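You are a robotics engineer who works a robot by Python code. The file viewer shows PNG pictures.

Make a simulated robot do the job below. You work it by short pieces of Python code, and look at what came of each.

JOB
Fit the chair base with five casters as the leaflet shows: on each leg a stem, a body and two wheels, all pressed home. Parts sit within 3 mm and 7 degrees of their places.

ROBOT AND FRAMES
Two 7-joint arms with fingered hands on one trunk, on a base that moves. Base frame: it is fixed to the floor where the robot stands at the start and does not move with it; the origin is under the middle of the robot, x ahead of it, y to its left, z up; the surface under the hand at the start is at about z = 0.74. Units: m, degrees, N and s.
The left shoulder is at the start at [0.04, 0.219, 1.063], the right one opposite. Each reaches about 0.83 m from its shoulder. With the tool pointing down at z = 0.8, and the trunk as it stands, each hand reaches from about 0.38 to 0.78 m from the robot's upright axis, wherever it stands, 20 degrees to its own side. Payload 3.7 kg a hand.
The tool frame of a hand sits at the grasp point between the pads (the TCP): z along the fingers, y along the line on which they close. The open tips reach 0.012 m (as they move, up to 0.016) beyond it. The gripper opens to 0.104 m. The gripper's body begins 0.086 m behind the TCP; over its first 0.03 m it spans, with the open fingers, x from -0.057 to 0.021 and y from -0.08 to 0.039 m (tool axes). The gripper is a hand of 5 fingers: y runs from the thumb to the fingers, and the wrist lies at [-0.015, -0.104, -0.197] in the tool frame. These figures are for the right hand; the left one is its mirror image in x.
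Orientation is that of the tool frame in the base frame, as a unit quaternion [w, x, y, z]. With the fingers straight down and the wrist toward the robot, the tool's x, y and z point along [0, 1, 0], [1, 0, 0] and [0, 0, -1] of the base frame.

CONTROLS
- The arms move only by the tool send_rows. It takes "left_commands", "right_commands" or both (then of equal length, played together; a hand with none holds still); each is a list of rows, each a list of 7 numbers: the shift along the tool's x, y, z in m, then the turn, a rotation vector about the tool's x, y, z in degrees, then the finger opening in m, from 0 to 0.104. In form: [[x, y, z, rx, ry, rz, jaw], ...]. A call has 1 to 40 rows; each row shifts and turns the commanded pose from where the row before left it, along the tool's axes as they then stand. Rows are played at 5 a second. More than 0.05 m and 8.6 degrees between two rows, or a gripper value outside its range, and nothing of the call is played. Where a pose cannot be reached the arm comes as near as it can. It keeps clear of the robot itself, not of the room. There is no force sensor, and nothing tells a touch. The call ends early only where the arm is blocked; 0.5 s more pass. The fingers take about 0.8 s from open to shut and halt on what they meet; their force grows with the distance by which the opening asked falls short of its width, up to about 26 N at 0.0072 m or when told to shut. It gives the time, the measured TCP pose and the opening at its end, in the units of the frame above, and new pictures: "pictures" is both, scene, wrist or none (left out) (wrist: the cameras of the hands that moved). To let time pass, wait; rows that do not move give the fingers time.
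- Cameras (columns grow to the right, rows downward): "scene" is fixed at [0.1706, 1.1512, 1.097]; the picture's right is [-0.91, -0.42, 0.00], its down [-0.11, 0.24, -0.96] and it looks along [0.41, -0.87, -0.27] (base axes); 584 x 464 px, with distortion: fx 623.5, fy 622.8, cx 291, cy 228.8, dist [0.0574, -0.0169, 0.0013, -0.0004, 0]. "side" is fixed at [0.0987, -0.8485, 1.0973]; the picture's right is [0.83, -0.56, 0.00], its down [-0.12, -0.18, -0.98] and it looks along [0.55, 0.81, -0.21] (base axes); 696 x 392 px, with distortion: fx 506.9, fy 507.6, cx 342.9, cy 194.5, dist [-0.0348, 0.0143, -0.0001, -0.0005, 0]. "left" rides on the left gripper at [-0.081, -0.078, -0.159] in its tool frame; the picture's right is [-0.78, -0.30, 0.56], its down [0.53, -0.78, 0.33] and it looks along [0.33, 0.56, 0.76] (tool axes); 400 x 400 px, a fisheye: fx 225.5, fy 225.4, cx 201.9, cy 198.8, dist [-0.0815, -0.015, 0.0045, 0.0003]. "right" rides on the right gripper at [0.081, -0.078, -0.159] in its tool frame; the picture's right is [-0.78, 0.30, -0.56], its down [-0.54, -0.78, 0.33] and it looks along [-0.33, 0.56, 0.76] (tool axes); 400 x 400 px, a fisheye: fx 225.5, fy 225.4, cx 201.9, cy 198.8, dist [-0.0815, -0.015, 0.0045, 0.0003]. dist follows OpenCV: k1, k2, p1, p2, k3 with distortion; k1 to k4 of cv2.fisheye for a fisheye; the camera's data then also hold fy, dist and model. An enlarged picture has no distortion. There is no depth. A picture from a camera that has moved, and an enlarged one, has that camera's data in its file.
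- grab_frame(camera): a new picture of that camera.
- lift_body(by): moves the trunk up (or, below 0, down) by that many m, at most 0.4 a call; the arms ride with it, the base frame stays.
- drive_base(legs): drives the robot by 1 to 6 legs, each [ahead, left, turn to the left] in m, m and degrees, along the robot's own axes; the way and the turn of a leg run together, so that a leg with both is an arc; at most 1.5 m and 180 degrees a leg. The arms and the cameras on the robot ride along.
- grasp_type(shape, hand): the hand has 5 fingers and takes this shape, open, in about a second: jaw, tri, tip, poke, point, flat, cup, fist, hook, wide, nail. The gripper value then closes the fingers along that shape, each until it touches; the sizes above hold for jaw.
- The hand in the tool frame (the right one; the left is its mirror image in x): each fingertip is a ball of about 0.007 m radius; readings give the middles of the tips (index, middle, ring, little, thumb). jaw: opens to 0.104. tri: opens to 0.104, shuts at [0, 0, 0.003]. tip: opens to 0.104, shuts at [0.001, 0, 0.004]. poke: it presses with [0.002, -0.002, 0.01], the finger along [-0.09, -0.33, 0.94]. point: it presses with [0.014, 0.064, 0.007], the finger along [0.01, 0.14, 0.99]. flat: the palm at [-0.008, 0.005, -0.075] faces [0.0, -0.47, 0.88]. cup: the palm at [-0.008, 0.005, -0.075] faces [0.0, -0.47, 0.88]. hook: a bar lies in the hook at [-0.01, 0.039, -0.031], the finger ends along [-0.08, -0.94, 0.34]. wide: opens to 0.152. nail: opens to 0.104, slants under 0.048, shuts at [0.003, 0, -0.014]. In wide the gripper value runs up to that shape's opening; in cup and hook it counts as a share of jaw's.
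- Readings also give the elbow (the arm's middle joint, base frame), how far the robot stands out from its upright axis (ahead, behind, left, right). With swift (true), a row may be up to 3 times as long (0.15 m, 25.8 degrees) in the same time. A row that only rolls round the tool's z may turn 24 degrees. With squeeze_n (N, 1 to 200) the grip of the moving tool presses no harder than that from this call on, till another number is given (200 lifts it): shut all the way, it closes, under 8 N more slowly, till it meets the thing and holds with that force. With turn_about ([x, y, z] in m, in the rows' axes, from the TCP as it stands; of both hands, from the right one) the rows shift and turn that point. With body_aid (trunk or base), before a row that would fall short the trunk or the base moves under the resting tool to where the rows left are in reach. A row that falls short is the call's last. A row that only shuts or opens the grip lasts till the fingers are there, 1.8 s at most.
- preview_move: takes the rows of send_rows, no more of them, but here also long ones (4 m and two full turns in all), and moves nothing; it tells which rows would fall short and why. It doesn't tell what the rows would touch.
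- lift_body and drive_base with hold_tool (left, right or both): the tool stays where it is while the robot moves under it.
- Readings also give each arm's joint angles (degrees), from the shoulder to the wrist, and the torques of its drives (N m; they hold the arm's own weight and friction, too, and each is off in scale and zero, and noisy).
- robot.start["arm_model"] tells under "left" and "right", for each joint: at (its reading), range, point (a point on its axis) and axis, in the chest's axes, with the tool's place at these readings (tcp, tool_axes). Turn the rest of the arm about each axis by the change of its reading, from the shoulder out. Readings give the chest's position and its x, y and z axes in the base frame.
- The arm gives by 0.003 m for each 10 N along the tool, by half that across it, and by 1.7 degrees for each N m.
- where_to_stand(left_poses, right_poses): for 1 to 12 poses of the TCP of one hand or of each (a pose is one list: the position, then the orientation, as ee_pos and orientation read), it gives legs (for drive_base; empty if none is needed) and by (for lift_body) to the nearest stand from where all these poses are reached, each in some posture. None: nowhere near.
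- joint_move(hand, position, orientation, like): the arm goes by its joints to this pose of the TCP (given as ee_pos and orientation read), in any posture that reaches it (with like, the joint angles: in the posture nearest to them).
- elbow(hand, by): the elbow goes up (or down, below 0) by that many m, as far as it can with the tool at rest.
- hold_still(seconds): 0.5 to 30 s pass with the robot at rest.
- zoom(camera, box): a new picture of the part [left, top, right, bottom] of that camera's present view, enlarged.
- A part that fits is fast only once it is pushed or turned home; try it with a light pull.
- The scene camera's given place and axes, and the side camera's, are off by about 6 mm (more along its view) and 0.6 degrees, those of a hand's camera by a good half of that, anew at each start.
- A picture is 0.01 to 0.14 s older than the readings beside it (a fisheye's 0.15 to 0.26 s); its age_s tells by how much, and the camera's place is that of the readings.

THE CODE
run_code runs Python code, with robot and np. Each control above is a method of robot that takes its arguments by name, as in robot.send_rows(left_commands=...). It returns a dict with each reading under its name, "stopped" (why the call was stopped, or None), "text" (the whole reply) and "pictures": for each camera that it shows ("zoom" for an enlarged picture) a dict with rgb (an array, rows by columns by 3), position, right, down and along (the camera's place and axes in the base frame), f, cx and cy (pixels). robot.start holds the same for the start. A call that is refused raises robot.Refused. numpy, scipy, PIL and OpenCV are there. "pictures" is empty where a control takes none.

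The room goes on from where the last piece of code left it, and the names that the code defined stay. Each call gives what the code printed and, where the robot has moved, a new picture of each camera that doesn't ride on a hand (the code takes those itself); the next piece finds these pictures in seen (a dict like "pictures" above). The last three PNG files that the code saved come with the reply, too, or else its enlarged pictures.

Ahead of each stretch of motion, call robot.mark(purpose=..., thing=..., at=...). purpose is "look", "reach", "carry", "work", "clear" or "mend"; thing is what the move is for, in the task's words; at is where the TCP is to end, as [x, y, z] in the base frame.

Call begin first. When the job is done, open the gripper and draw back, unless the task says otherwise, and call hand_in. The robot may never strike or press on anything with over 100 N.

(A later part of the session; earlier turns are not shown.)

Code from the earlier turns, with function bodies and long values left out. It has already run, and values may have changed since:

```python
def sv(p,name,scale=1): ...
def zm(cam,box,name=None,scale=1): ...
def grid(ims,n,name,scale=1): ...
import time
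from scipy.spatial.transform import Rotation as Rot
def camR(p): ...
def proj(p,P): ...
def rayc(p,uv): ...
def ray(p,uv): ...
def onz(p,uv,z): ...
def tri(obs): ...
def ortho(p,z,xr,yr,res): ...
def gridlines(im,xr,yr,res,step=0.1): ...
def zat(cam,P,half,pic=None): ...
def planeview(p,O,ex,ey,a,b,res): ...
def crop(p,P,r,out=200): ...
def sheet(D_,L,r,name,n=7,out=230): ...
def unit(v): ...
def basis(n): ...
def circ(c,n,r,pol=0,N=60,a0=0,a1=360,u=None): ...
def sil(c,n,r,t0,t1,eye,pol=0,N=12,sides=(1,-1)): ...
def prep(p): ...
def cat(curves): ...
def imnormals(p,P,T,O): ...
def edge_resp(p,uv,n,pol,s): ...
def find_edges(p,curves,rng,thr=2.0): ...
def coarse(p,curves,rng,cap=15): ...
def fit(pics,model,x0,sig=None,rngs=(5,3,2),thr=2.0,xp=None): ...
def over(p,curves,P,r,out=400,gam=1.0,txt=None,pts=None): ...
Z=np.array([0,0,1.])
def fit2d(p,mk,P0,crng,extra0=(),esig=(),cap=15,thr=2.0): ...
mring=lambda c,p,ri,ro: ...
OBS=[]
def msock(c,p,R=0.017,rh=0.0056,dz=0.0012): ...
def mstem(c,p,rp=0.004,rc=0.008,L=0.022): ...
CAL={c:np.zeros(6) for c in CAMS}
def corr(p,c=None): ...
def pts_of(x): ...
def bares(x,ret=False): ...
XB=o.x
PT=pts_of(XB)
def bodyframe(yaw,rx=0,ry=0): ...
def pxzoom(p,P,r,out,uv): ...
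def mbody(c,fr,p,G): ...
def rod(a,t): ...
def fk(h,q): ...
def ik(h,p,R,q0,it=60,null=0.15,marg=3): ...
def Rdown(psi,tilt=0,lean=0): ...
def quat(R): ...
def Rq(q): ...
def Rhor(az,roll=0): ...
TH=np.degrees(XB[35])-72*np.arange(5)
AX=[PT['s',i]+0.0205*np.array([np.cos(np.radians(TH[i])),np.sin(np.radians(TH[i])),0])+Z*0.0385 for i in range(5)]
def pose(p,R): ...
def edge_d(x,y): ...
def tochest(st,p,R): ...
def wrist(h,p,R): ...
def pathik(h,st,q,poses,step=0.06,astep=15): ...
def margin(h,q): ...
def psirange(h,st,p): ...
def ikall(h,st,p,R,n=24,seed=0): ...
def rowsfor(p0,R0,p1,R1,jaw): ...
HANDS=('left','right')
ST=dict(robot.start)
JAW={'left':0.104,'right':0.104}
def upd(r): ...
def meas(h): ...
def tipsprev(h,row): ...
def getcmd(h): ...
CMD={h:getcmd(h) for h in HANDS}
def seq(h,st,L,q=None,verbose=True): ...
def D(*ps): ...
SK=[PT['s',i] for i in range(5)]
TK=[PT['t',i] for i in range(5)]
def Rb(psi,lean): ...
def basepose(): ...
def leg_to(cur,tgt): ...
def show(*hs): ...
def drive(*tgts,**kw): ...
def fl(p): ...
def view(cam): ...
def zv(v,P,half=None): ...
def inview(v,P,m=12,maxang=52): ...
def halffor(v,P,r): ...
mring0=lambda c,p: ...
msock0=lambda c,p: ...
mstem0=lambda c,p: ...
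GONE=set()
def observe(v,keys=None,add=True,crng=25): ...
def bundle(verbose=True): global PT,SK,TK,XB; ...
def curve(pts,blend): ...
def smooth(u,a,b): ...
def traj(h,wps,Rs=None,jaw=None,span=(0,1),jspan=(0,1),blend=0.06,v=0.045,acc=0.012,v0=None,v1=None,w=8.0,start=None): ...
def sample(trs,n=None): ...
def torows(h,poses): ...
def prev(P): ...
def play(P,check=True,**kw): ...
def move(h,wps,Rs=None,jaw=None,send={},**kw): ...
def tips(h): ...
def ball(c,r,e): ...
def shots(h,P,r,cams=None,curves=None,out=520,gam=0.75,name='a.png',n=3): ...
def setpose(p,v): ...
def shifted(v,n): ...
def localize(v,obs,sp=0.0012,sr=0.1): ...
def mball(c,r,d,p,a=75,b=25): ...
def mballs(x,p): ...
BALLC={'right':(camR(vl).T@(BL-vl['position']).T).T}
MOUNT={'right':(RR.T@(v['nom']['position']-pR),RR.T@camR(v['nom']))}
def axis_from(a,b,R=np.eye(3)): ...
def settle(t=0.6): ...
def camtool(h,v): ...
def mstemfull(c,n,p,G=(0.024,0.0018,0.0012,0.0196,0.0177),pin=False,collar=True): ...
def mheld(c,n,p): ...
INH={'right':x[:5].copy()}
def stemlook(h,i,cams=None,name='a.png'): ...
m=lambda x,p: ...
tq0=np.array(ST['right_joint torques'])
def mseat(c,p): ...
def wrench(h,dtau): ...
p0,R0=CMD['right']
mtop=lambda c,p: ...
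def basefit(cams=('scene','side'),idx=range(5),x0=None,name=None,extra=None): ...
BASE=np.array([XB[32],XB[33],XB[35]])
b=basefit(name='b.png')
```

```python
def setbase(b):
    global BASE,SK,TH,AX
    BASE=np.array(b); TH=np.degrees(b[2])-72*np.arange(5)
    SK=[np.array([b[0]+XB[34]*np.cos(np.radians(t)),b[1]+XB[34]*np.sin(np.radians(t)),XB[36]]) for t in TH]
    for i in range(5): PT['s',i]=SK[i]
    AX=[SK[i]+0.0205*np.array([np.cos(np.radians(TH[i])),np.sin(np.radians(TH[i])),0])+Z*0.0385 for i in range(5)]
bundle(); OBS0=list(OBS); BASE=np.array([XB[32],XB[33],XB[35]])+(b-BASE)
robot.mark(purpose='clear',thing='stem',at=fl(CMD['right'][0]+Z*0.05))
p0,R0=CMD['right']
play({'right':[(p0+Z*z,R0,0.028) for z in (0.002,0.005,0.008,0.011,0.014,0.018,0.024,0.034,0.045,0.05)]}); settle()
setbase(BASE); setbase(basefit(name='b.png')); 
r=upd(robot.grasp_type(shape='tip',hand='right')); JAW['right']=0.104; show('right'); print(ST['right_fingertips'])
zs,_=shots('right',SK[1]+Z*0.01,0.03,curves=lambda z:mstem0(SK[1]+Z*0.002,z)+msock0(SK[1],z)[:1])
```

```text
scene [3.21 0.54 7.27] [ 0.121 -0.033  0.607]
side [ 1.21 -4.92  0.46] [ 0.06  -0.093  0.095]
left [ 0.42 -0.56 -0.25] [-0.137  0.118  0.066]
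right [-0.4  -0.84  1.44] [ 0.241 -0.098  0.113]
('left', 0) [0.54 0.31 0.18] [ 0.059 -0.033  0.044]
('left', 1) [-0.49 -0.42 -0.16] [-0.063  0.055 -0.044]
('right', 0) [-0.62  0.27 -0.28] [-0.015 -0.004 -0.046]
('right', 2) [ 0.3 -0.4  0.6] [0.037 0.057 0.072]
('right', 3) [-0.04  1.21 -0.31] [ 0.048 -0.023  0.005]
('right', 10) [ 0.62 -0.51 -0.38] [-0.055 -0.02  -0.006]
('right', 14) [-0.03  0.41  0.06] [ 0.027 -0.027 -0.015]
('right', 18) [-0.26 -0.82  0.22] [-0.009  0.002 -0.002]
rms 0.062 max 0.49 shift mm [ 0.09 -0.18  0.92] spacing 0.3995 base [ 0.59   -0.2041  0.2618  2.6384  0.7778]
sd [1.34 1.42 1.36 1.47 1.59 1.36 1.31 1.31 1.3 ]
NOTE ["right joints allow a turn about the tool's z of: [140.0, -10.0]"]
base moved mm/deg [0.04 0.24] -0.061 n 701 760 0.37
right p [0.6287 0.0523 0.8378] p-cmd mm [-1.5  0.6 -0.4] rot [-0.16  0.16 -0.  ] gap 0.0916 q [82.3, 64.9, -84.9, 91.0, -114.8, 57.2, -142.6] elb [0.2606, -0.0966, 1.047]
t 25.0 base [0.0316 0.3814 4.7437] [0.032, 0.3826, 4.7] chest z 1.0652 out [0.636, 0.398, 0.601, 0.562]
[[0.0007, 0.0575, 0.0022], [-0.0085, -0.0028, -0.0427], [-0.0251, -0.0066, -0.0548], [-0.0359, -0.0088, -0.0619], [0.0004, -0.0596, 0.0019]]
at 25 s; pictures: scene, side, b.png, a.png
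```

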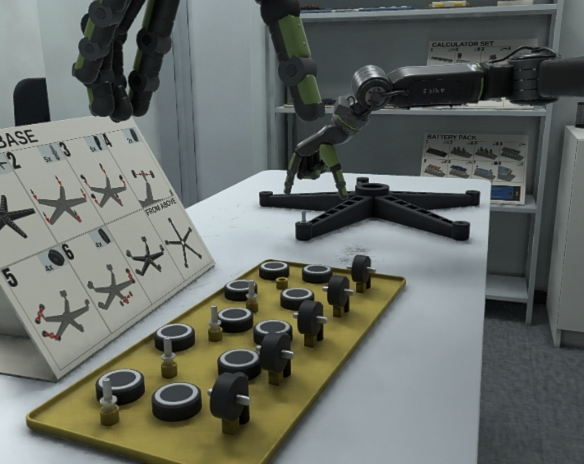

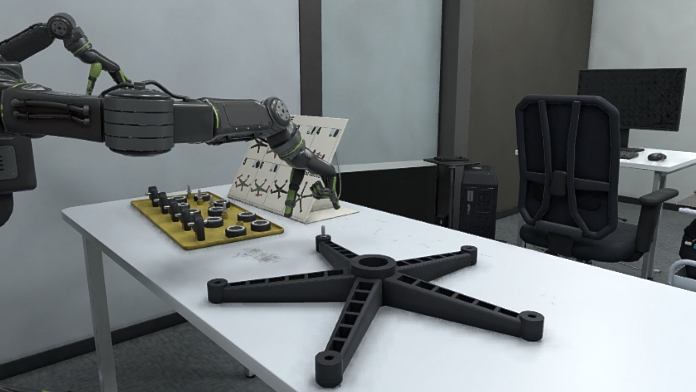

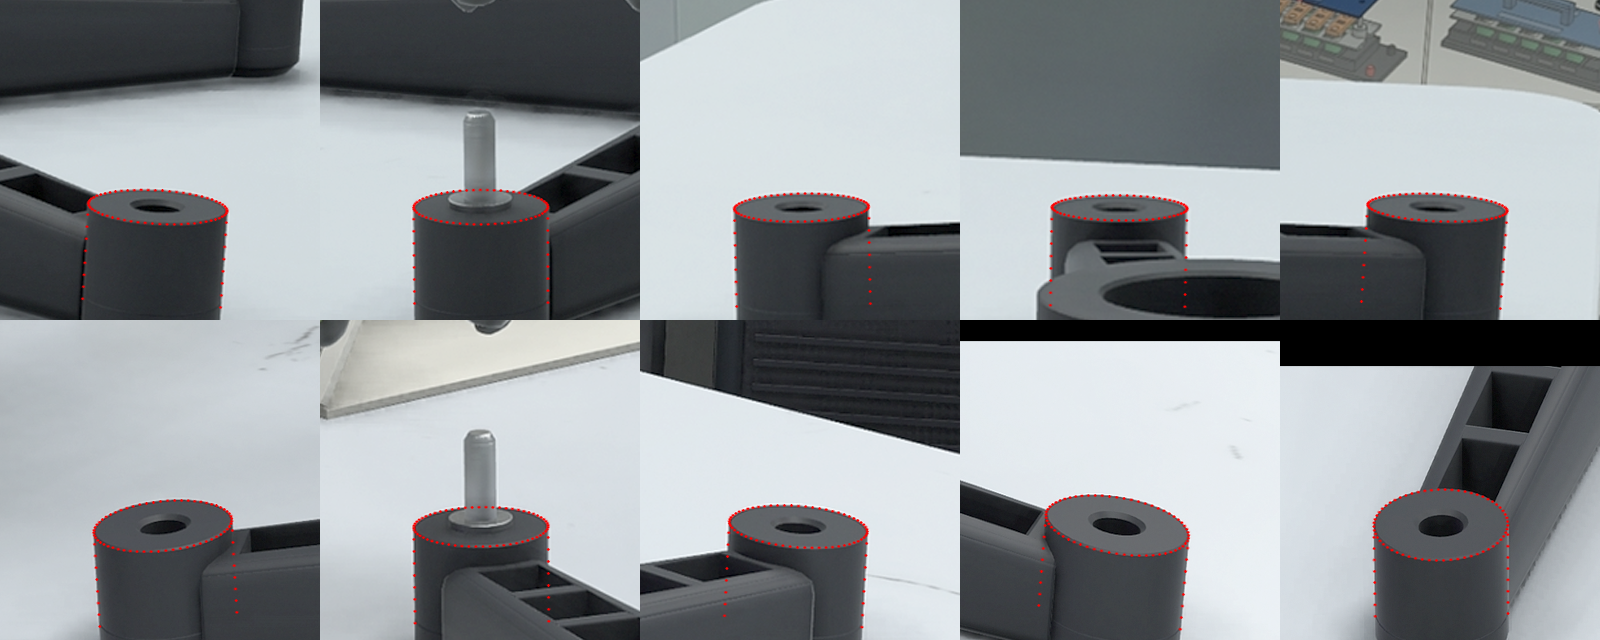

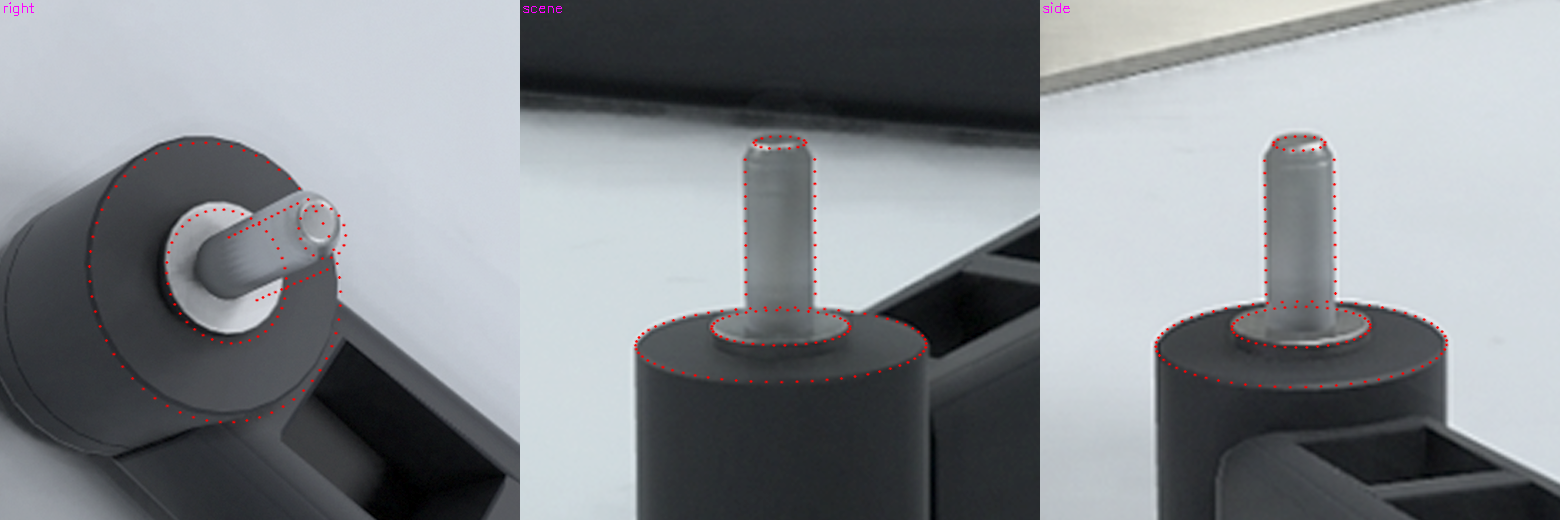

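```python
def cam2tool(h,Pc):
    t,Rm=MOUNT[h]; c=CAL[h]; return (t+Rm@c[:3])+Pc@(Rm@Rot.from_rotvec(c[3:]).as_matrix()).T
print(cam2tool('right',BALLC['right'])*1000)
robot.mark(purpose='reach',thing='stem',at=fl(TK[1]+Z*0.009))
Rg=Rdown(20); g=TK[1]+Z*0.034
move('right',[np.r_[(CMD['right'][0][:2]+g[:2])/2,0.87],np.r_[g[:2],0.86],g],Rg,0.022,span=(0,0.8),jspan=(0,0.7),blend=0.2); settle(); show('right'); print(ST['right_fingertips'])
def handloc(h,keys=None):
    v=view(h); o,im=observe(v,keys or [k for k in PT if k not in GONE and k[0]!='s'],add=False); vl,n,rms=localize(v,o)
    print('loc',h,(n[:3]*1000).round(1),np.degrees(n[3:]).round(2),'rms',round(rms,2),len(o)); return (vl,*camtool(h,vl))
vl,pT,RT=handloc('right')
zs,_=shots('right',TK[1]+Z*0.028,0.035,name=None); setpose(zs[0],vl)
pR,RR=pT,RT; dirs=[RR@unit([0,-0.6,0.8]),RR@unit([0,0.45,0.9])]
def mballs2(x,p): return [mball(pR+RR@x[3*i:3*i+3],(0.0066,0.0075)[i],dirs[i],p) for i in range(2)]
g0=np.array(ST['right_fingertips'])[[0,4]]-[0,0.0005,0.004]
x,info=fit(zs,mballs2,g0.ravel(),[0.003]*6,rngs=(9,6,3,2)); print(info['n'],info['tot'],info['med'],x*1000,'stem in tool',RT.T@(TK[1]-pT)*1000)
grid([over(z,mballs2(x,z)+mstem0(TK[1],z),TK[1]+Z*0.026,0.035,540,0.7) for z in zs],3,'a.png')
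```

```text
[[  6.9906  19.4181  -0.3804]
 [-10.3882  19.21    -0.4915]
 [ -1.4198 -20.7973  -1.2053]]
NOTE ["right joints allow a turn about the tool's z of: [120.0, -40.0]"]
right p [0.5672 0.421  0.8063] p-cmd mm [-2.3 -0.7  0.4] rot [-0.07 -0.09 -0.05] gap 0.0197 q [83.2, 23.1, -91.7, 96.2, -130.3, 68.5, -114.1] elb [0.3948, 0.09, 1.0236]
t 29.0 base [0.0302 0.3842 4.7437] [0.032, 0.3827, 4.7] chest z 1.0606 out [0.584, 0.399, 0.602, 0.383]
[[0.0001, 0.0177, 0.0044], [-0.0094, -0.0042, -0.047], [-0.0251, -0.0066, -0.0548], [-0.0359, -0.0088, -0.0619], [0.0002, -0.0189, 0.0032]]
loc right [1.3 0.1 0.1] [-0.04  0.06 -0.05] rms 0.03 10
118 120 0.23984787135154265 [ -0.9554  17.1693   0.292   -1.2464 -19.2136  -0.3803] stem in tool [-2.0181  1.4221 34.8301]
at 29 s; pictures: scene, side, a.png
```

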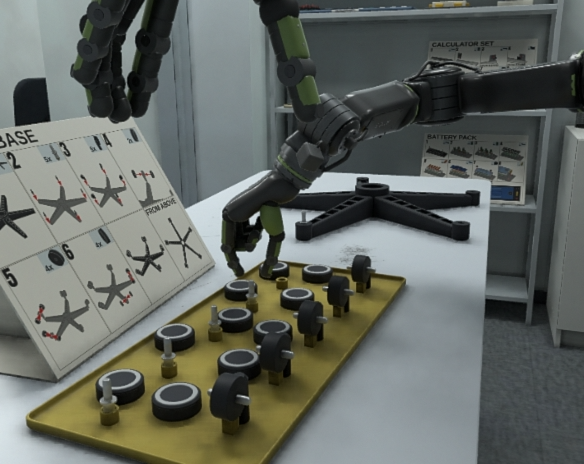

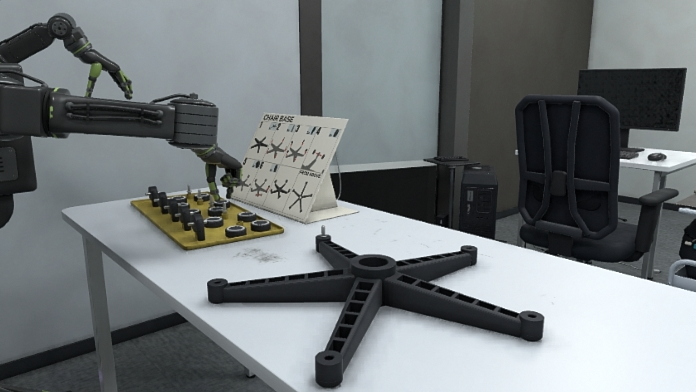

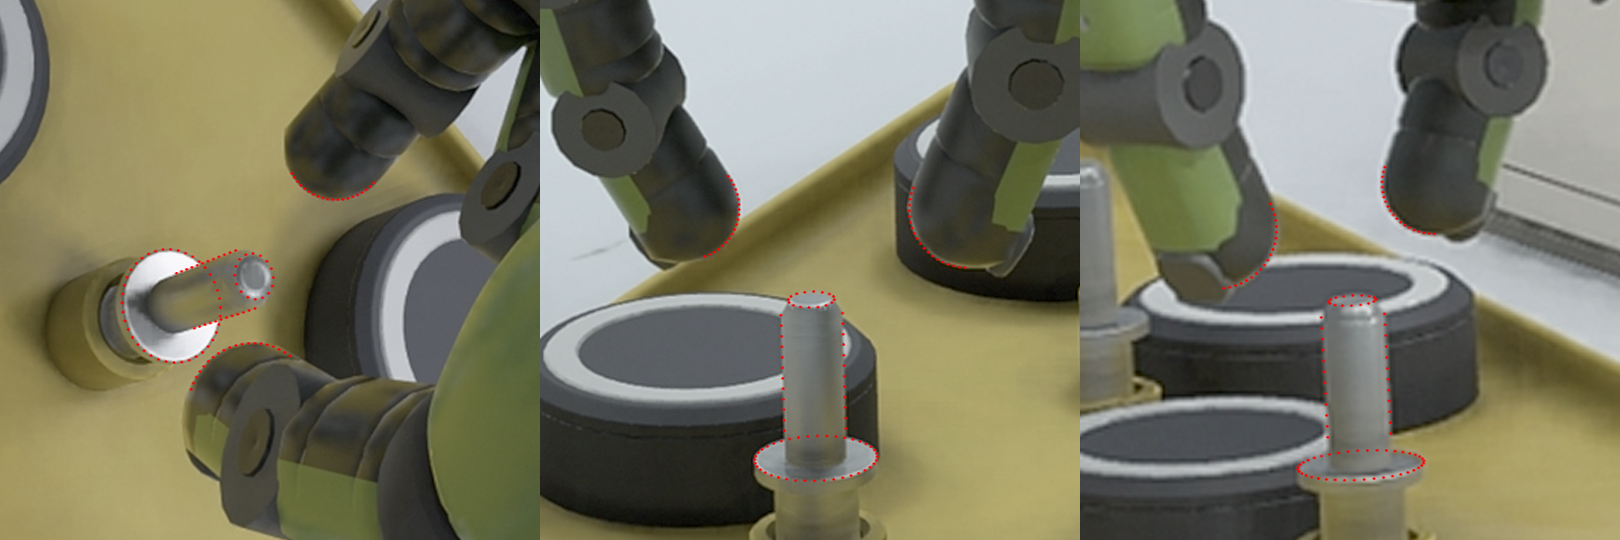

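```python
PINCH={'right':np.array([-0.0011,-0.0006,0.0])}
p0,R0=CMD['right']; d=TK[1]-(pT+RT@(PINCH['right']+[0,0,0.0085])); g=p0+d
move('right',[np.r_[g[:2],p0[2]-0.008],g],acc=0.006,blend=0.004)
play({'right':[(g,R0,0.0)]},check=False,squeeze_n=15); settle(0.8); show('right'); print(ST['right_fingertips']); GONE.add(('t',1))
vl,pT,RT=handloc('right')
zs,_=shots('right',TK[1]+Z*0.005,0.025,name=None); setpose(zs[0],vl)
def mpin(c,n,p):
    e=p['position']; w=e-c
    cv=[circ(c-0.002*n,n,0.008,0,16,-80,80,w),circ(c+n*0.022,n,0.0028,0,16),sil(c,n,0.004,0.015,0.020,e,0,4)]
    if p['cam'] not in HANDS: cv+=[sil(c,n,0.0055,-0.009,-0.004,e,0,6),sil(c,n,0.008,-0.0017,-0.0003,e,0,3)]
    return cv
m=lambda x,p: mpin(pT+RT@x[:3],RT@unit([x[3],x[4],-1]),p)
x,info=fit(zs,m,np.r_[RT.T@(TK[1]-pT),0,0],[0.002]*3+[0.1]*2,rngs=(8,5,3,2)); print(x,info['n'],info['tot'],info['med'])
grid([over(z,m(x,z),TK[1]+Z*0.006,0.025,540,0.7) for z in zs],3,'a.png')
```

```text
NOTE ["right joints allow a turn about the tool's z of: [120.0, -40.0]"]
NOTE ["right joints allow a turn about the tool's z of: [120.0, -40.0]"]
right p [0.5717 0.4224 0.7794] p-cmd mm [-0.1  0.8 -0.2] rot [-0.07 -0.09 -0.05] gap 0.0015 q [80.6, 22.4, -93.2, 93.8, -133.0, 65.8, -113.9] elb [0.3912, 0.093, 1.0121]
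t 31.4 base [0.0304 0.3842 4.7437] [0.032, 0.3827, 4.7] chest z 1.0606 out [0.589, 0.399, 0.602, 0.382]
[[0.0006, 0.0069, 0.0041], [-0.0088, -0.0031, -0.0491], [-0.0257, -0.0069, -0.0583], [-0.0355, -0.0075, -0.0639], [-0.0001, -0.0099, 0.0027]]
loc right [0.8 0.3 1. ] [0.06 0.03 0.  ] rms 0.08 9
[ 0.0009 -0.0018  0.0072 -0.034   0.0008] 99 156 0.37966460285966575
at 36 s; pictures: scene, side, a.png
```

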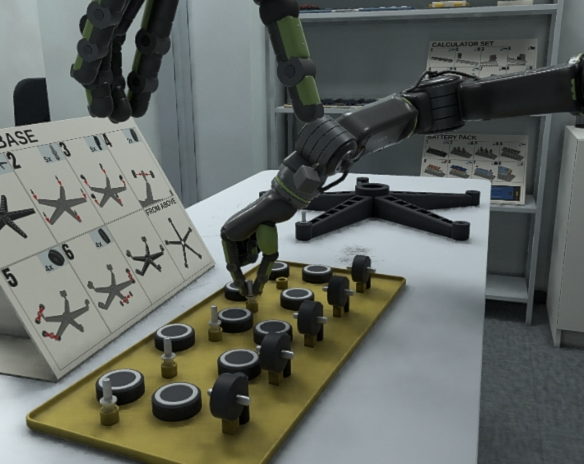

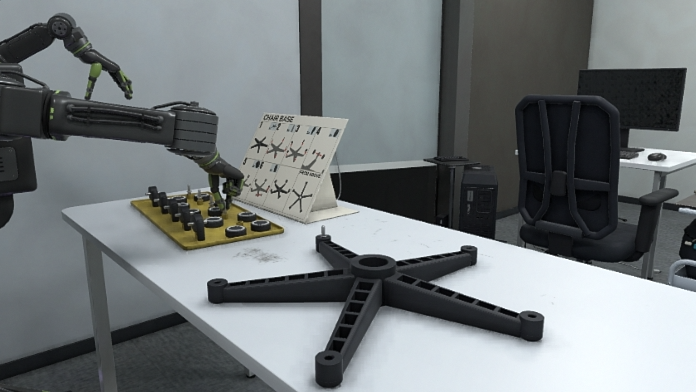

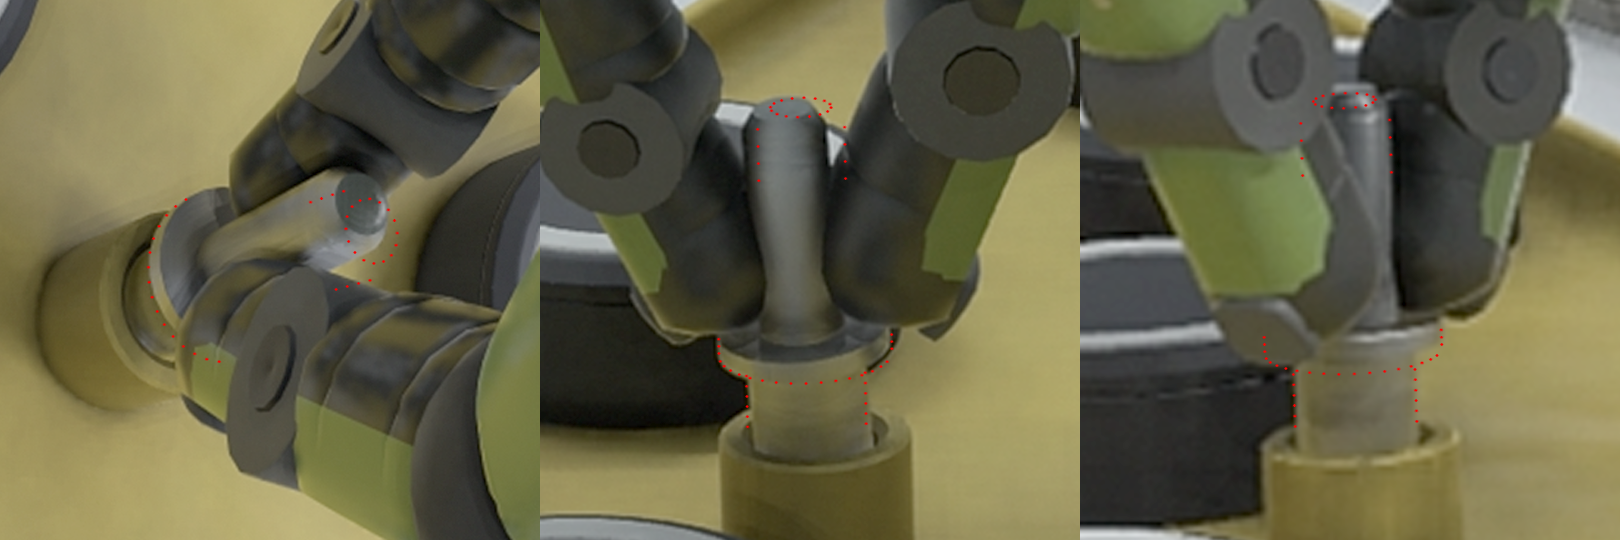

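```python
zs,_=shots('right',TK[1]+Z*0.005,0.025,name=None); setpose(zs[0],vl)
x,info=fit(zs,m,np.r_[0.0005,-0.001,0.0072,0.03,0.05],[0.002]*3+[0.1]*2,rngs=(10,8,5,3,2)); print(x,info['n'],info['tot'],info['med'])
grid([over(z,m(x,z),TK[1]+Z*0.006,0.025,540,0.7) for z in zs],3,'a.png')
```

```text
[ 0.0013 -0.0017  0.0065  0.0673  0.0532] 129 156 0.2001625652711958
at 40 s; pictures: a.png
```

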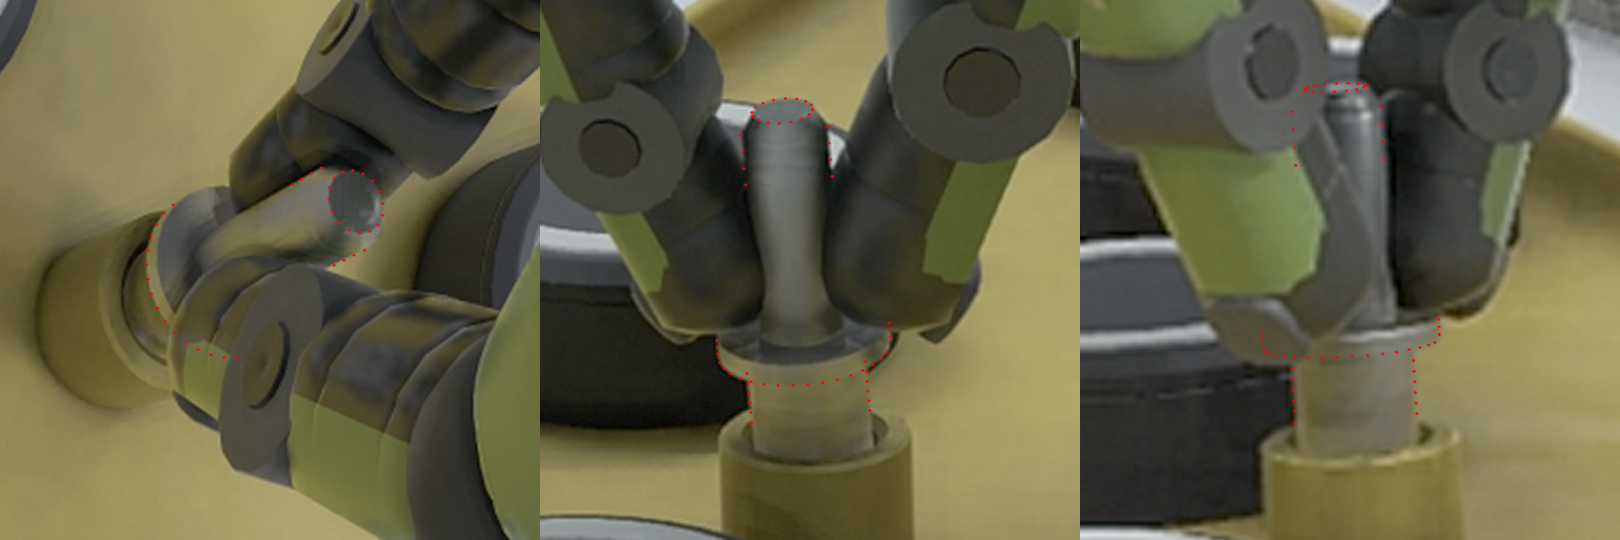

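```python
vl,pT,RT=handloc('right'); print(pT,CMD['right'][0])
zs,_=shots('right',TK[1]+Z*0.005,0.025,name=None); setpose(zs[0],vl)
x,info=fit(zs,m,x,[0.002]*3+[0.1]*2,rngs=(8,5,3,2)); print(x,info['n'],info['tot'],info['med'],'world shift',(pT+RT@x[:3]-TK[1])*1000, 'orig in tool',RT.T@(TK[1]-pT)*1000)
pR,RR=pT,RT
def mballs3(x,p): return [circ(pR+RR@x[3*i:3*i+3],unit(pR-p['position']),(0.0066,0.0075)[i],0,30) for i in range(2)]
grid([over(z,m(x,z)+mballs3(np.array([-1,7,0.3,-1.2,-10,-0.4])/1000,z),TK[1]+Z*0.006,0.025,540,0.7) for z in zs],3,'a.png')
```

```text
loc right [0.8 0.2 1. ] [ 0.05  0.03 -0.  ] rms 0.08 9
[0.5717 0.4224 0.7793] [0.5718 0.4216 0.7796]
[ 0.0012 -0.0016  0.0066  0.0573  0.0548] 127 156 0.16631334489081262 world shift [0.3375 1.2439 0.7018] orig in tool [ 0.1346 -2.3656  7.3209]
at 49 s; pictures: a.png
```

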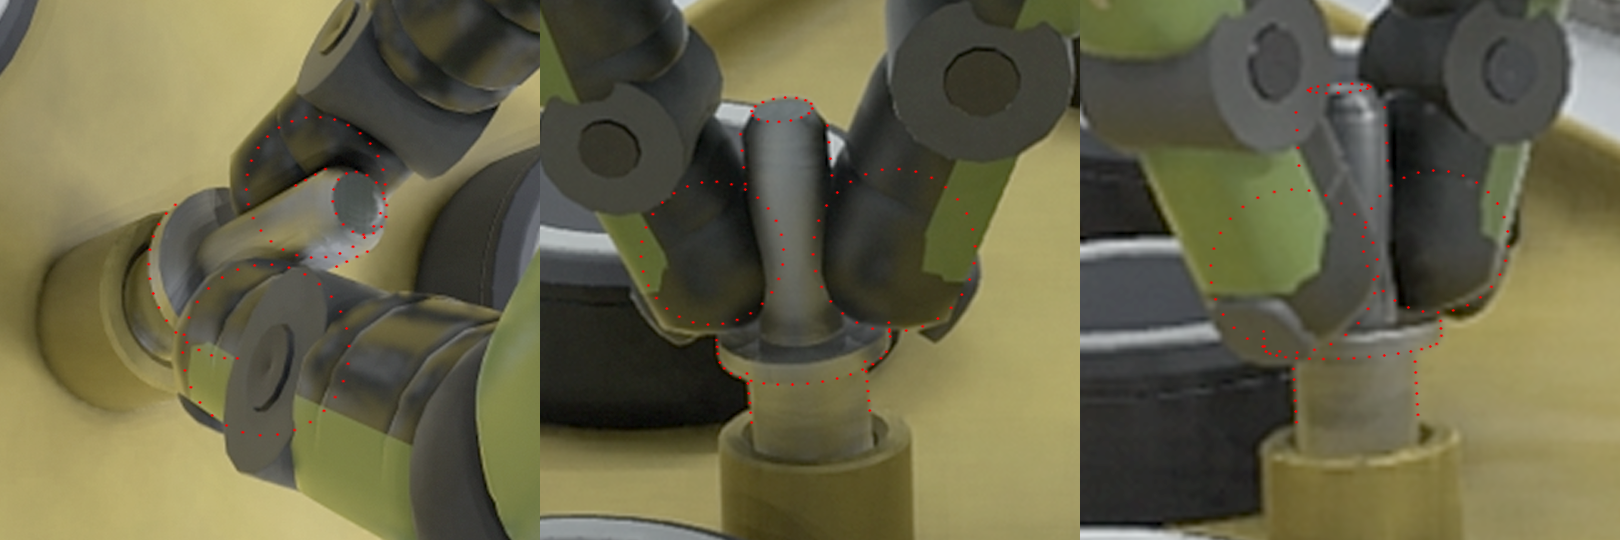

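```python
robot.mark(purpose='carry',thing='stem',at=fl(SK[0]+Z*0.012))
p0,R0=CMD['right']; move('right',[p0+Z*0.010+[0,0.0005,0]],acc=0.006,send=dict(squeeze_n=9)); settle(0.3); show('right'); print(ST['right_fingertips'])
def quick(h,x0,model,sig=(0.002,0.002,0.002,0.1,0.1)):
    v=view(h); pT,RT=camtool(h,v); z=zv(v,pT+RT@x0[:3],34)
    m=lambda x,p: model(pT+RT@x[:3],RT@unit([x[3],x[4],-1]),p)
    return z,m
out=[]
for k in range(3):
    z,mm=quick('right',x,mpin); out.append((z,mm)); time.sleep(1.5)
ims=[]
for z,mm in out:
    y,info=fit([z],mm,x,[0.002,0.002,0.0003,0.1,0.1],rngs=(10,6,3,2)); print(y,info['n'],info['tot'],round(info['med'],2)); ims.append(over(z,mm(y,z),CMD['right'][0]-Z*0.008,0.025,540,0.7))
grid(ims,3,'a.png')
```

```text
NOTE ["right joints allow a turn about the tool's z of: [120.0, -40.0]"]
right p [0.5706 0.4214 0.7895] p-cmd mm [-1.2 -0.7 -0.1] rot [-0.07 -0.09 -0.05] gap 0.0014 q [81.6, 22.6, -92.6, 94.3, -131.9, 66.6, -114.3] elb [0.3923, 0.0922, 1.0159]
t 49.5 base [0.0303 0.3842 4.7437] [0.032, 0.3827, 4.7] chest z 1.0606 out [0.589, 0.399, 0.602, 0.382]
[[0.0022, 0.0077, 0.0033], [-0.0094, -0.0019, -0.0596], [-0.0252, -0.0035, -0.0661], [-0.0363, -0.0067, -0.0712], [0.0021, -0.0103, 0.003]]
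[ 0.0015 -0.0005  0.0066  0.1047  0.0156] 36 40 0.22
[ 0.0015 -0.0005  0.0066  0.1129  0.0184] 36 40 0.16
[ 0.0015 -0.0006  0.0066  0.1136  0.0207] 35 40 0.3
at 53 s; pictures: scene, side, a.png
```

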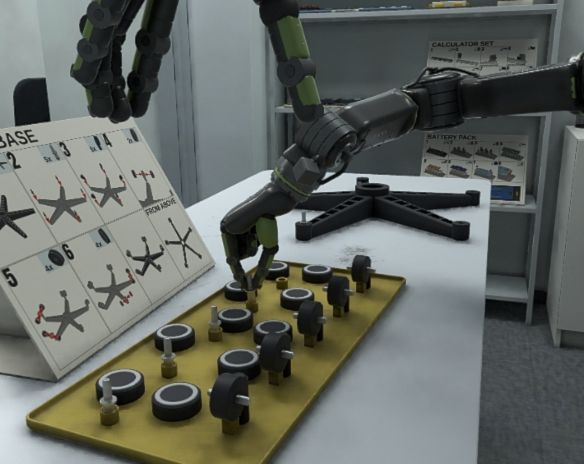

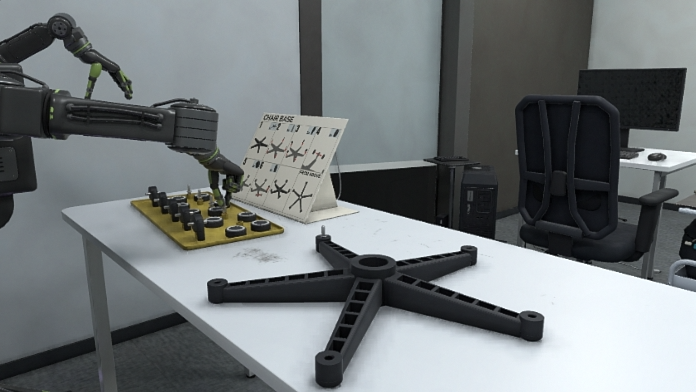

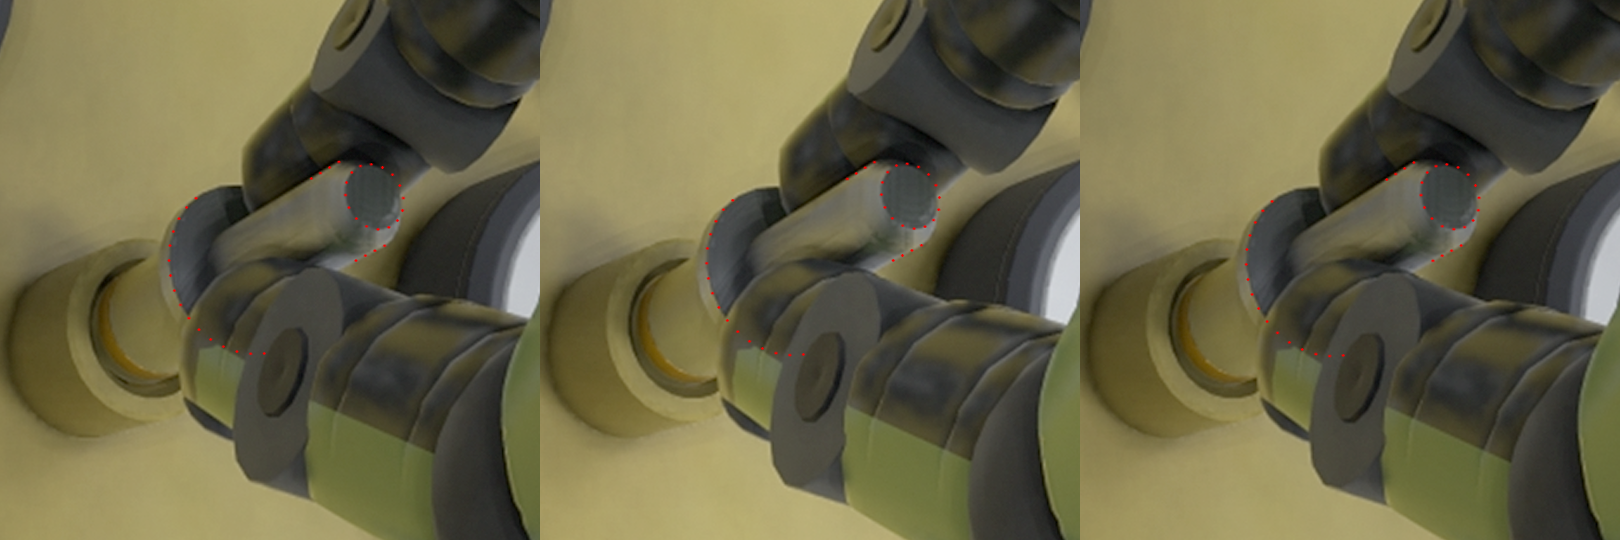

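```python
vl,pT,RT=handloc('right')
zs,_=shots('right',pT+RT@y[:3],0.025,name=None); setpose(zs[0],vl)
m=lambda x,p: mpin(pT+RT@x[:3],RT@unit([x[3],x[4],-1]),p)
x,info=fit(zs,m,y,[0.002]*3+[0.1]*2,rngs=(8,5,3,2)); print(x,info['n'],info['tot'],info['med'])
grid([over(z,m(x,z),pT+RT@x[:3],0.025,540,0.7) for z in zs],3,'b.png')
INH['right']=x.copy()
def align(a,b):
    a,b=unit(a),unit(b); c=np.cross(a,b); s=np.linalg.norm(c); return np.eye(3) if s<1e-9 else rod(c/s,np.arctan2(s,a@b))
def stem_goal(h,i,psi):
    x=INH[h]; R=Rdown(psi); R=align(R@unit([x[3],x[4],-1]),Z)@R; return SK[i]+Z*0.030-R@x[:3],R
g,Rg=stem_goal('right',0,20); p0=CMD['right'][0]
P=sample({'right':traj('right',[p0+Z*0.075,[0.52,0.1,0.87],np.r_[g[:2],0.86],g],Rg,span=(0.1,0.8),blend=[0.05,0.15,0.04])}); print(len(P['right']),prev(P))
```

```text
loc right [ 0.2 -0.   0.4] [-0.06  0.04  0.01] rms 0.04 10
[ 0.0022 -0.0017  0.0067  0.0849  0.0659] 134 156 0.22607278835298567
18 ['right hand would fall short: row 13, 14, 15, 16 (row 13: joint 7 at its end (1 is at the shoulder); short by 0.017 m and 0.0 degrees; another posture of the arm reaches the last pose; with body_aid the robot looks for a place from which the rows are in reach)']
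at 53 s; pictures: scene, side, b.png
```

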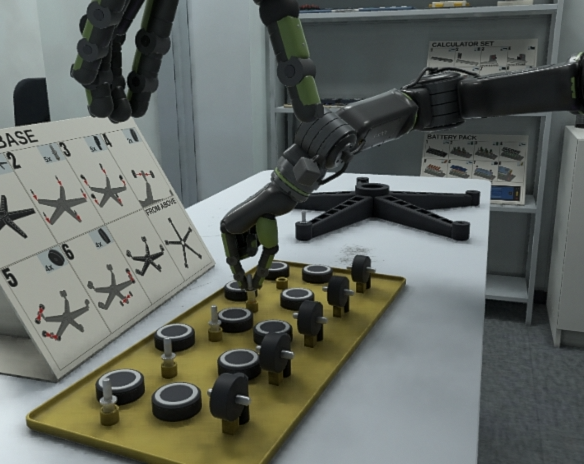

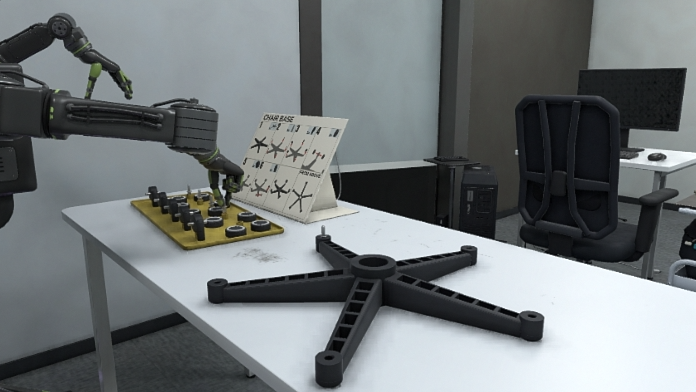

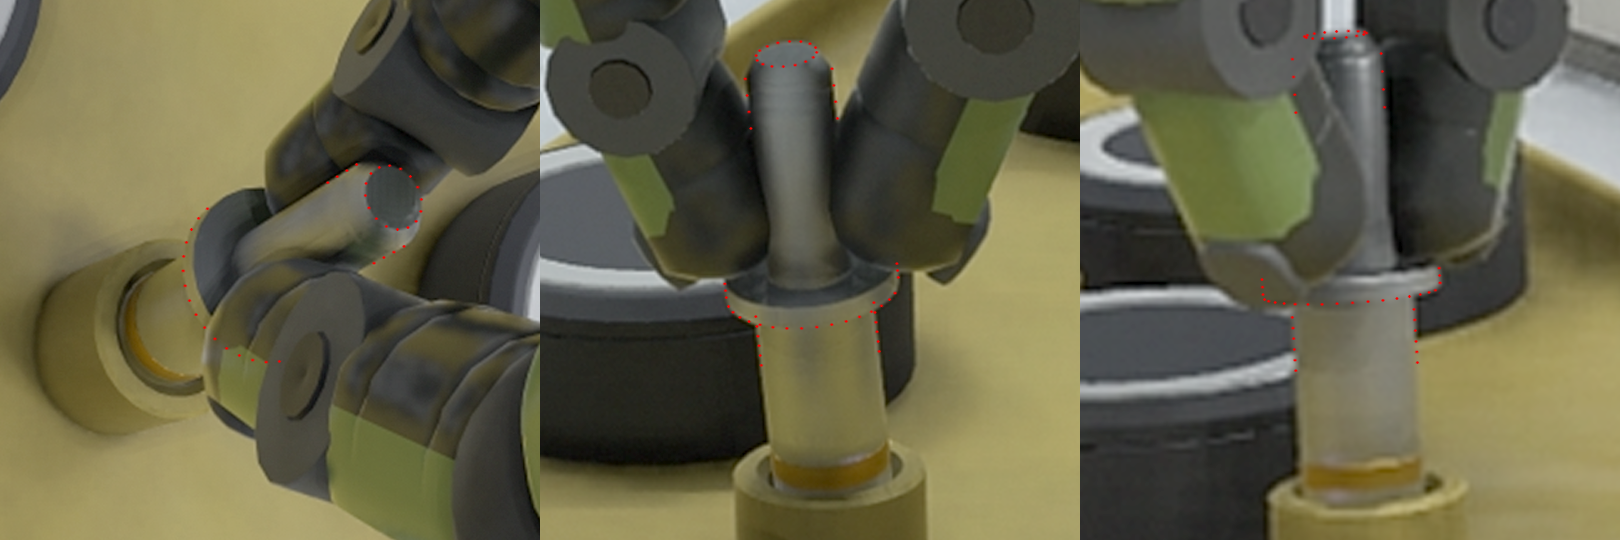

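```python
for i,psi in ((0,5),(0,-10),(0,-25),(0,-40),(4,-45),(4,-60),(4,-75)):
    g,Rg=stem_goal('right',i,psi)
    P=sample({'right':traj('right',[p0+Z*0.075,[0.54,0.1,0.87],np.r_[g[:2],0.86],g,g-Z*0.04],Rg,span=(0.1,0.75),blend=[0.05,0.15,0.04,0.01])}); print(i,psi,len(P['right']),prev(P))
```

```text
0 5 19 ['right hand would fall short: row 16 (row 16: joint 7 at its end (1 is at the shoulder); short by 0.031 m and 0.0 degrees; another posture of the arm reaches the last pose; with body_aid the robot looks for a place from which the rows are in reach)']
0 -10 19 ['every row is in reach']
0 -25 19 ['every row is in reach']
0 -40 19 ['every row is in reach']
4 -45 25 ['every row is in reach']
4 -60 25 ['every row is in reach']
4 -75 25 ['every row is in reach']
at 53 s; pictures: scene, side
```

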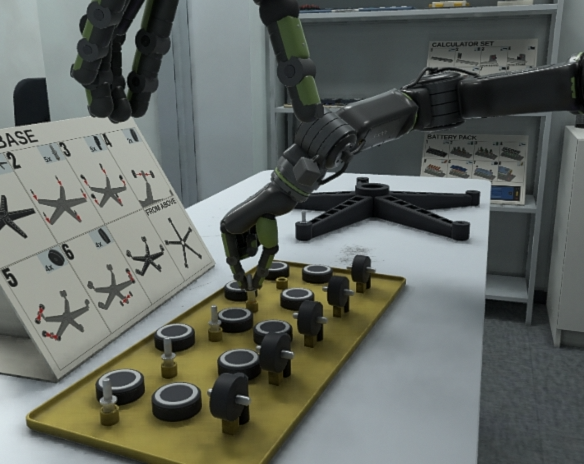

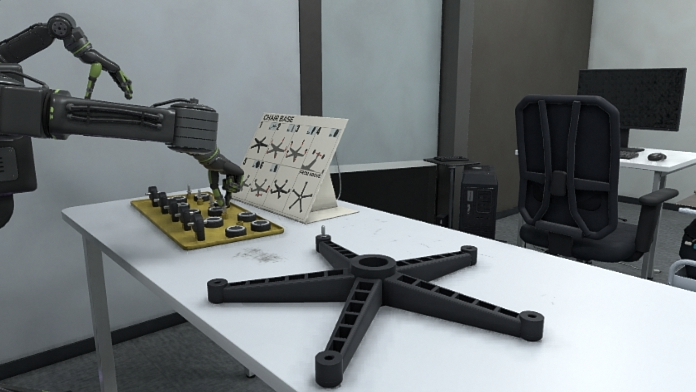

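```python
g,Rg=stem_goal('right',0,-25)
robot.mark(purpose='carry',thing='stem',at=fl(g))
move('right',[p0+Z*0.075,[0.54,0.1,0.87],np.r_[g[:2],0.86],g],Rg,span=(0.1,0.8),blend=[0.05,0.15,0.04]); settle(); show('right'); print(ST['right_fingertips'])
def sockloc(h,i,mk=msock0):
    v=view(h); S_=SK[i]
    z=zv(v,S_+Z*0.01,halffor(v,S_,0.038)); P,e,info,cv=fit2d(z,mk,S_,30,cap=7,thr=1.2); print('socket in hand cam',((P-S_)*1000).round(1),info['n'],info['tot'],round(info['med'],2))
    vl,n,rms=localize(v,[(z,('s',i),proj(z,P)[0])]); setpose(z,vl); return (z,*camtool(h,vl))
def mheld2(c,n,p):
    cv=mheld(c,n,p)
    if p['cam'] in HANDS: cv+=[circ(c+n*0.022,n,0.0028,0,16),sil(c,n,0.004,0.015,0.020,p['position'],0,4)]
    return cv
def stemlook(h,i,cams=('scene','side')):
    z,pT,RT=sockloc(h,i); zs=[z]+shots(h,SK[i]+Z*0.014,0.03,cams=cams,name=None)[0]
    m=lambda x,p: mheld2(pT+RT@x[:3],RT@unit([x[3],x[4],-1]),p)
    x,info=fit(zs,m,INH[h],[0.002]*3+[0.1]*2,rngs=(12,8,5,3,2)); print(x,info['n'],info['tot'],round(info['med'],2),info['sd'])
    c=pT+RT@x[:3]; n=RT@unit([x[3],x[4],-1]); print('tip-socket mm',((c-0.024*n-SK[i])*1000).round(2),'axis',n)
    grid([over(z,m(x,z)+msock0(SK[i],z),SK[i]+Z*0.016,0.034,540,0.8) for z in zs],3,'a.png'); INH[h]=x
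    return c,n
c,n=stemlook('right',0)
```

```text
NOTE ["right joints allow a turn about the tool's z of: [320.0, -20.0]"]
right p [ 0.369  -0.0733  0.8148] p-cmd mm [ 0.4 -1.3  0.4] rot [0.22 0.05 0.32] gap 0.0009 q [82.6, 119.1, -99.1, 133.0, -131.6, 47.2, -117.4] elb [-0.0254, -0.1282, 1.0737]
t 57.5 base [0.0297 0.3822 4.7437] [0.032, 0.3826, 4.7] chest z 1.0602 out [0.451, 0.4, 0.6, 0.567]
[[0.0035, 0.0068, 0.0053], [-0.0094, -0.0019, -0.0596], [-0.0252, -0.0035, -0.0661], [-0.0363, -0.0067, -0.0712], [0.0021, -0.0103, 0.003]]
socket in hand cam [-0.9 -1.4  0.4] 87 116 0.35
[ 0.0031 -0.0023  0.0059  0.0172  0.0728] 216 230 0.26 [0.     0.     0.     0.0024 0.0025]
tip-socket mm [1.04 4.23 6.74] axis [-0.0228 -0.0688  0.9974]
at 57 s; pictures: scene, side, a.png
```

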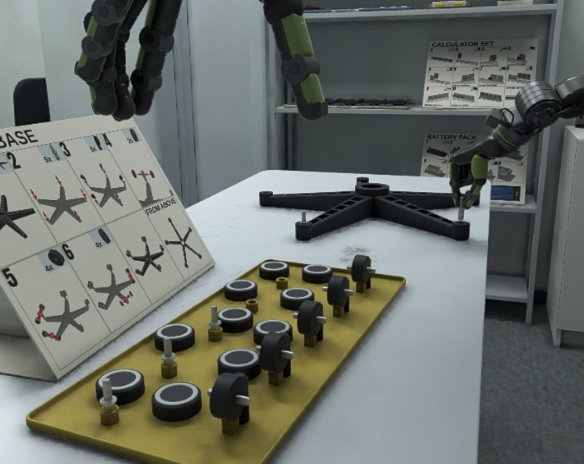

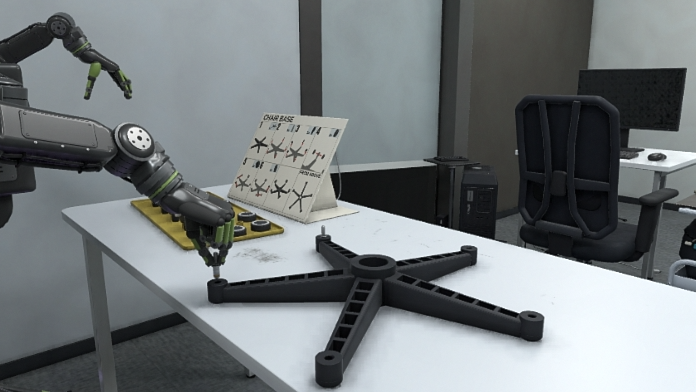

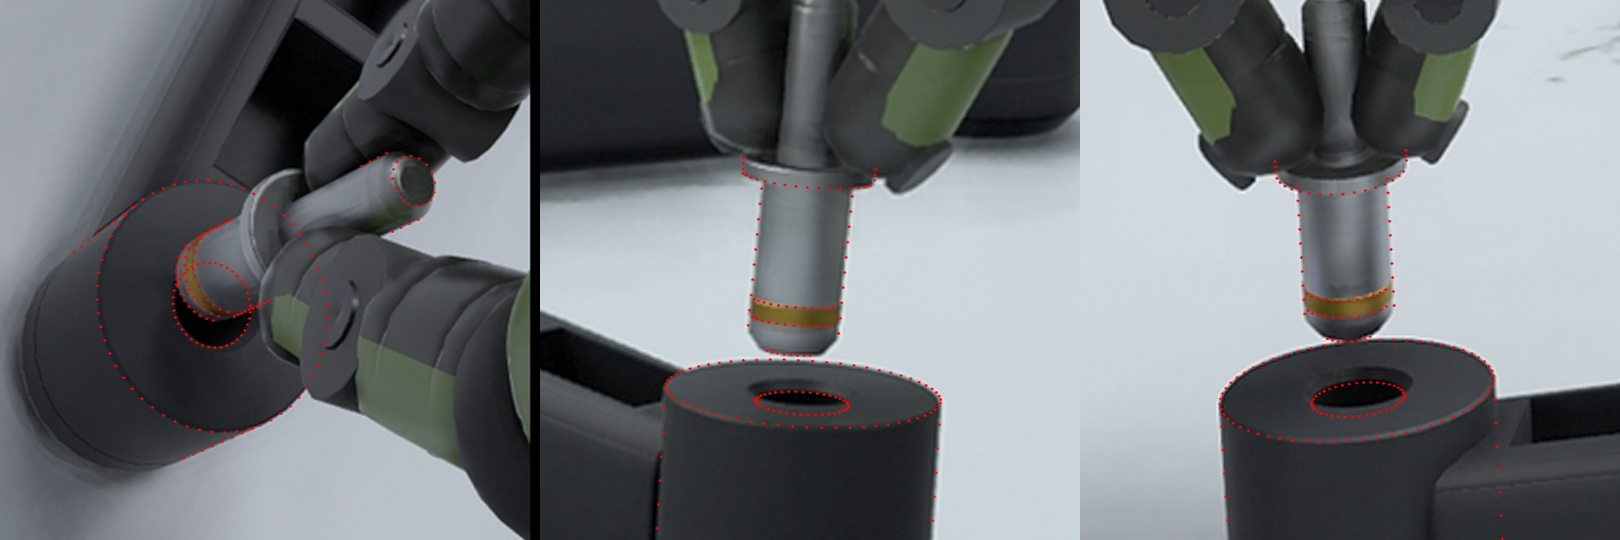

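```python
TQ={}
def force(h): return wrench(h,np.array(ST[h+'_joint torques'])-TQ[h])[0].round(1)
def stem_insert(h,i,c,n,over_mm):
    p0,R0=CMD[h]; TQ[h]=np.array(ST[h+'_joint torques']); A=align(n,Z); tip=c-0.024*n
    p1=SK[i]+Z*0.003+A@(p0-tip); R1=A@R0; pe=p1-Z*(0.003+0.022+over_mm/1000)
    robot.mark(purpose='work',thing='stem',at=fl(p1-Z*0.025))
    a=sample({h:traj(h,[p1],R1,acc=0.005,v1=0.003)},n=2)[h]
    zz=[0.002,0.005,0.009,0.014,0.019]; L=p1[2]-pe[2]; zz+=list(np.linspace(0.019,L,int(np.ceil((L-0.019)/0.004))+1)[1:])
    play({h:a+[(p1-Z*z,R1,JAW[h]) for z in zz]}); settle(); show(h); print('force',force(h),ST[h+'_fingertips'])
def seatlook(h,i,r=0.024):
    return shots(h,SK[i]+Z*0.008,r,curves=lambda z:mseat(SK[i]+Z*0.002,z)+msock0(SK[i],z)[:1]+[circ(SK[i]+Z*0.024,Z,0.0028,0,16)])
stem_insert('right',0,c,n,8); zs,_=seatlook('right',0)
```

```text
NOTE ["right joints allow a turn about the tool's z of: [320.0, -30.0]"]
right p [ 0.3694 -0.0727  0.7857] p-cmd mm [1.1 1.4 7.6] rot [-0.04 -0.41  0.  ] gap 0.0022 q [83.2, 115.5, -106.0, 132.7, -143.6, 48.7, -110.2] elb [-0.0052, -0.1337, 1.0663]
t 60.1 base [0.0274 0.3855 4.7322] [0.0319, 0.3826, 4.7] chest z 1.0602 out [0.45, 0.402, 0.602, 0.576]
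force [-4.6 -2.  22.3] [[0.0035, 0.0068, 0.0053], [-0.0094, -0.0019, -0.0596], [-0.0252, -0.0035, -0.0661], [-0.0363, -0.0067, -0.0712], [0.0005, -0.0092, 0.0028]]
at 60 s; pictures: scene, side, a.png
```

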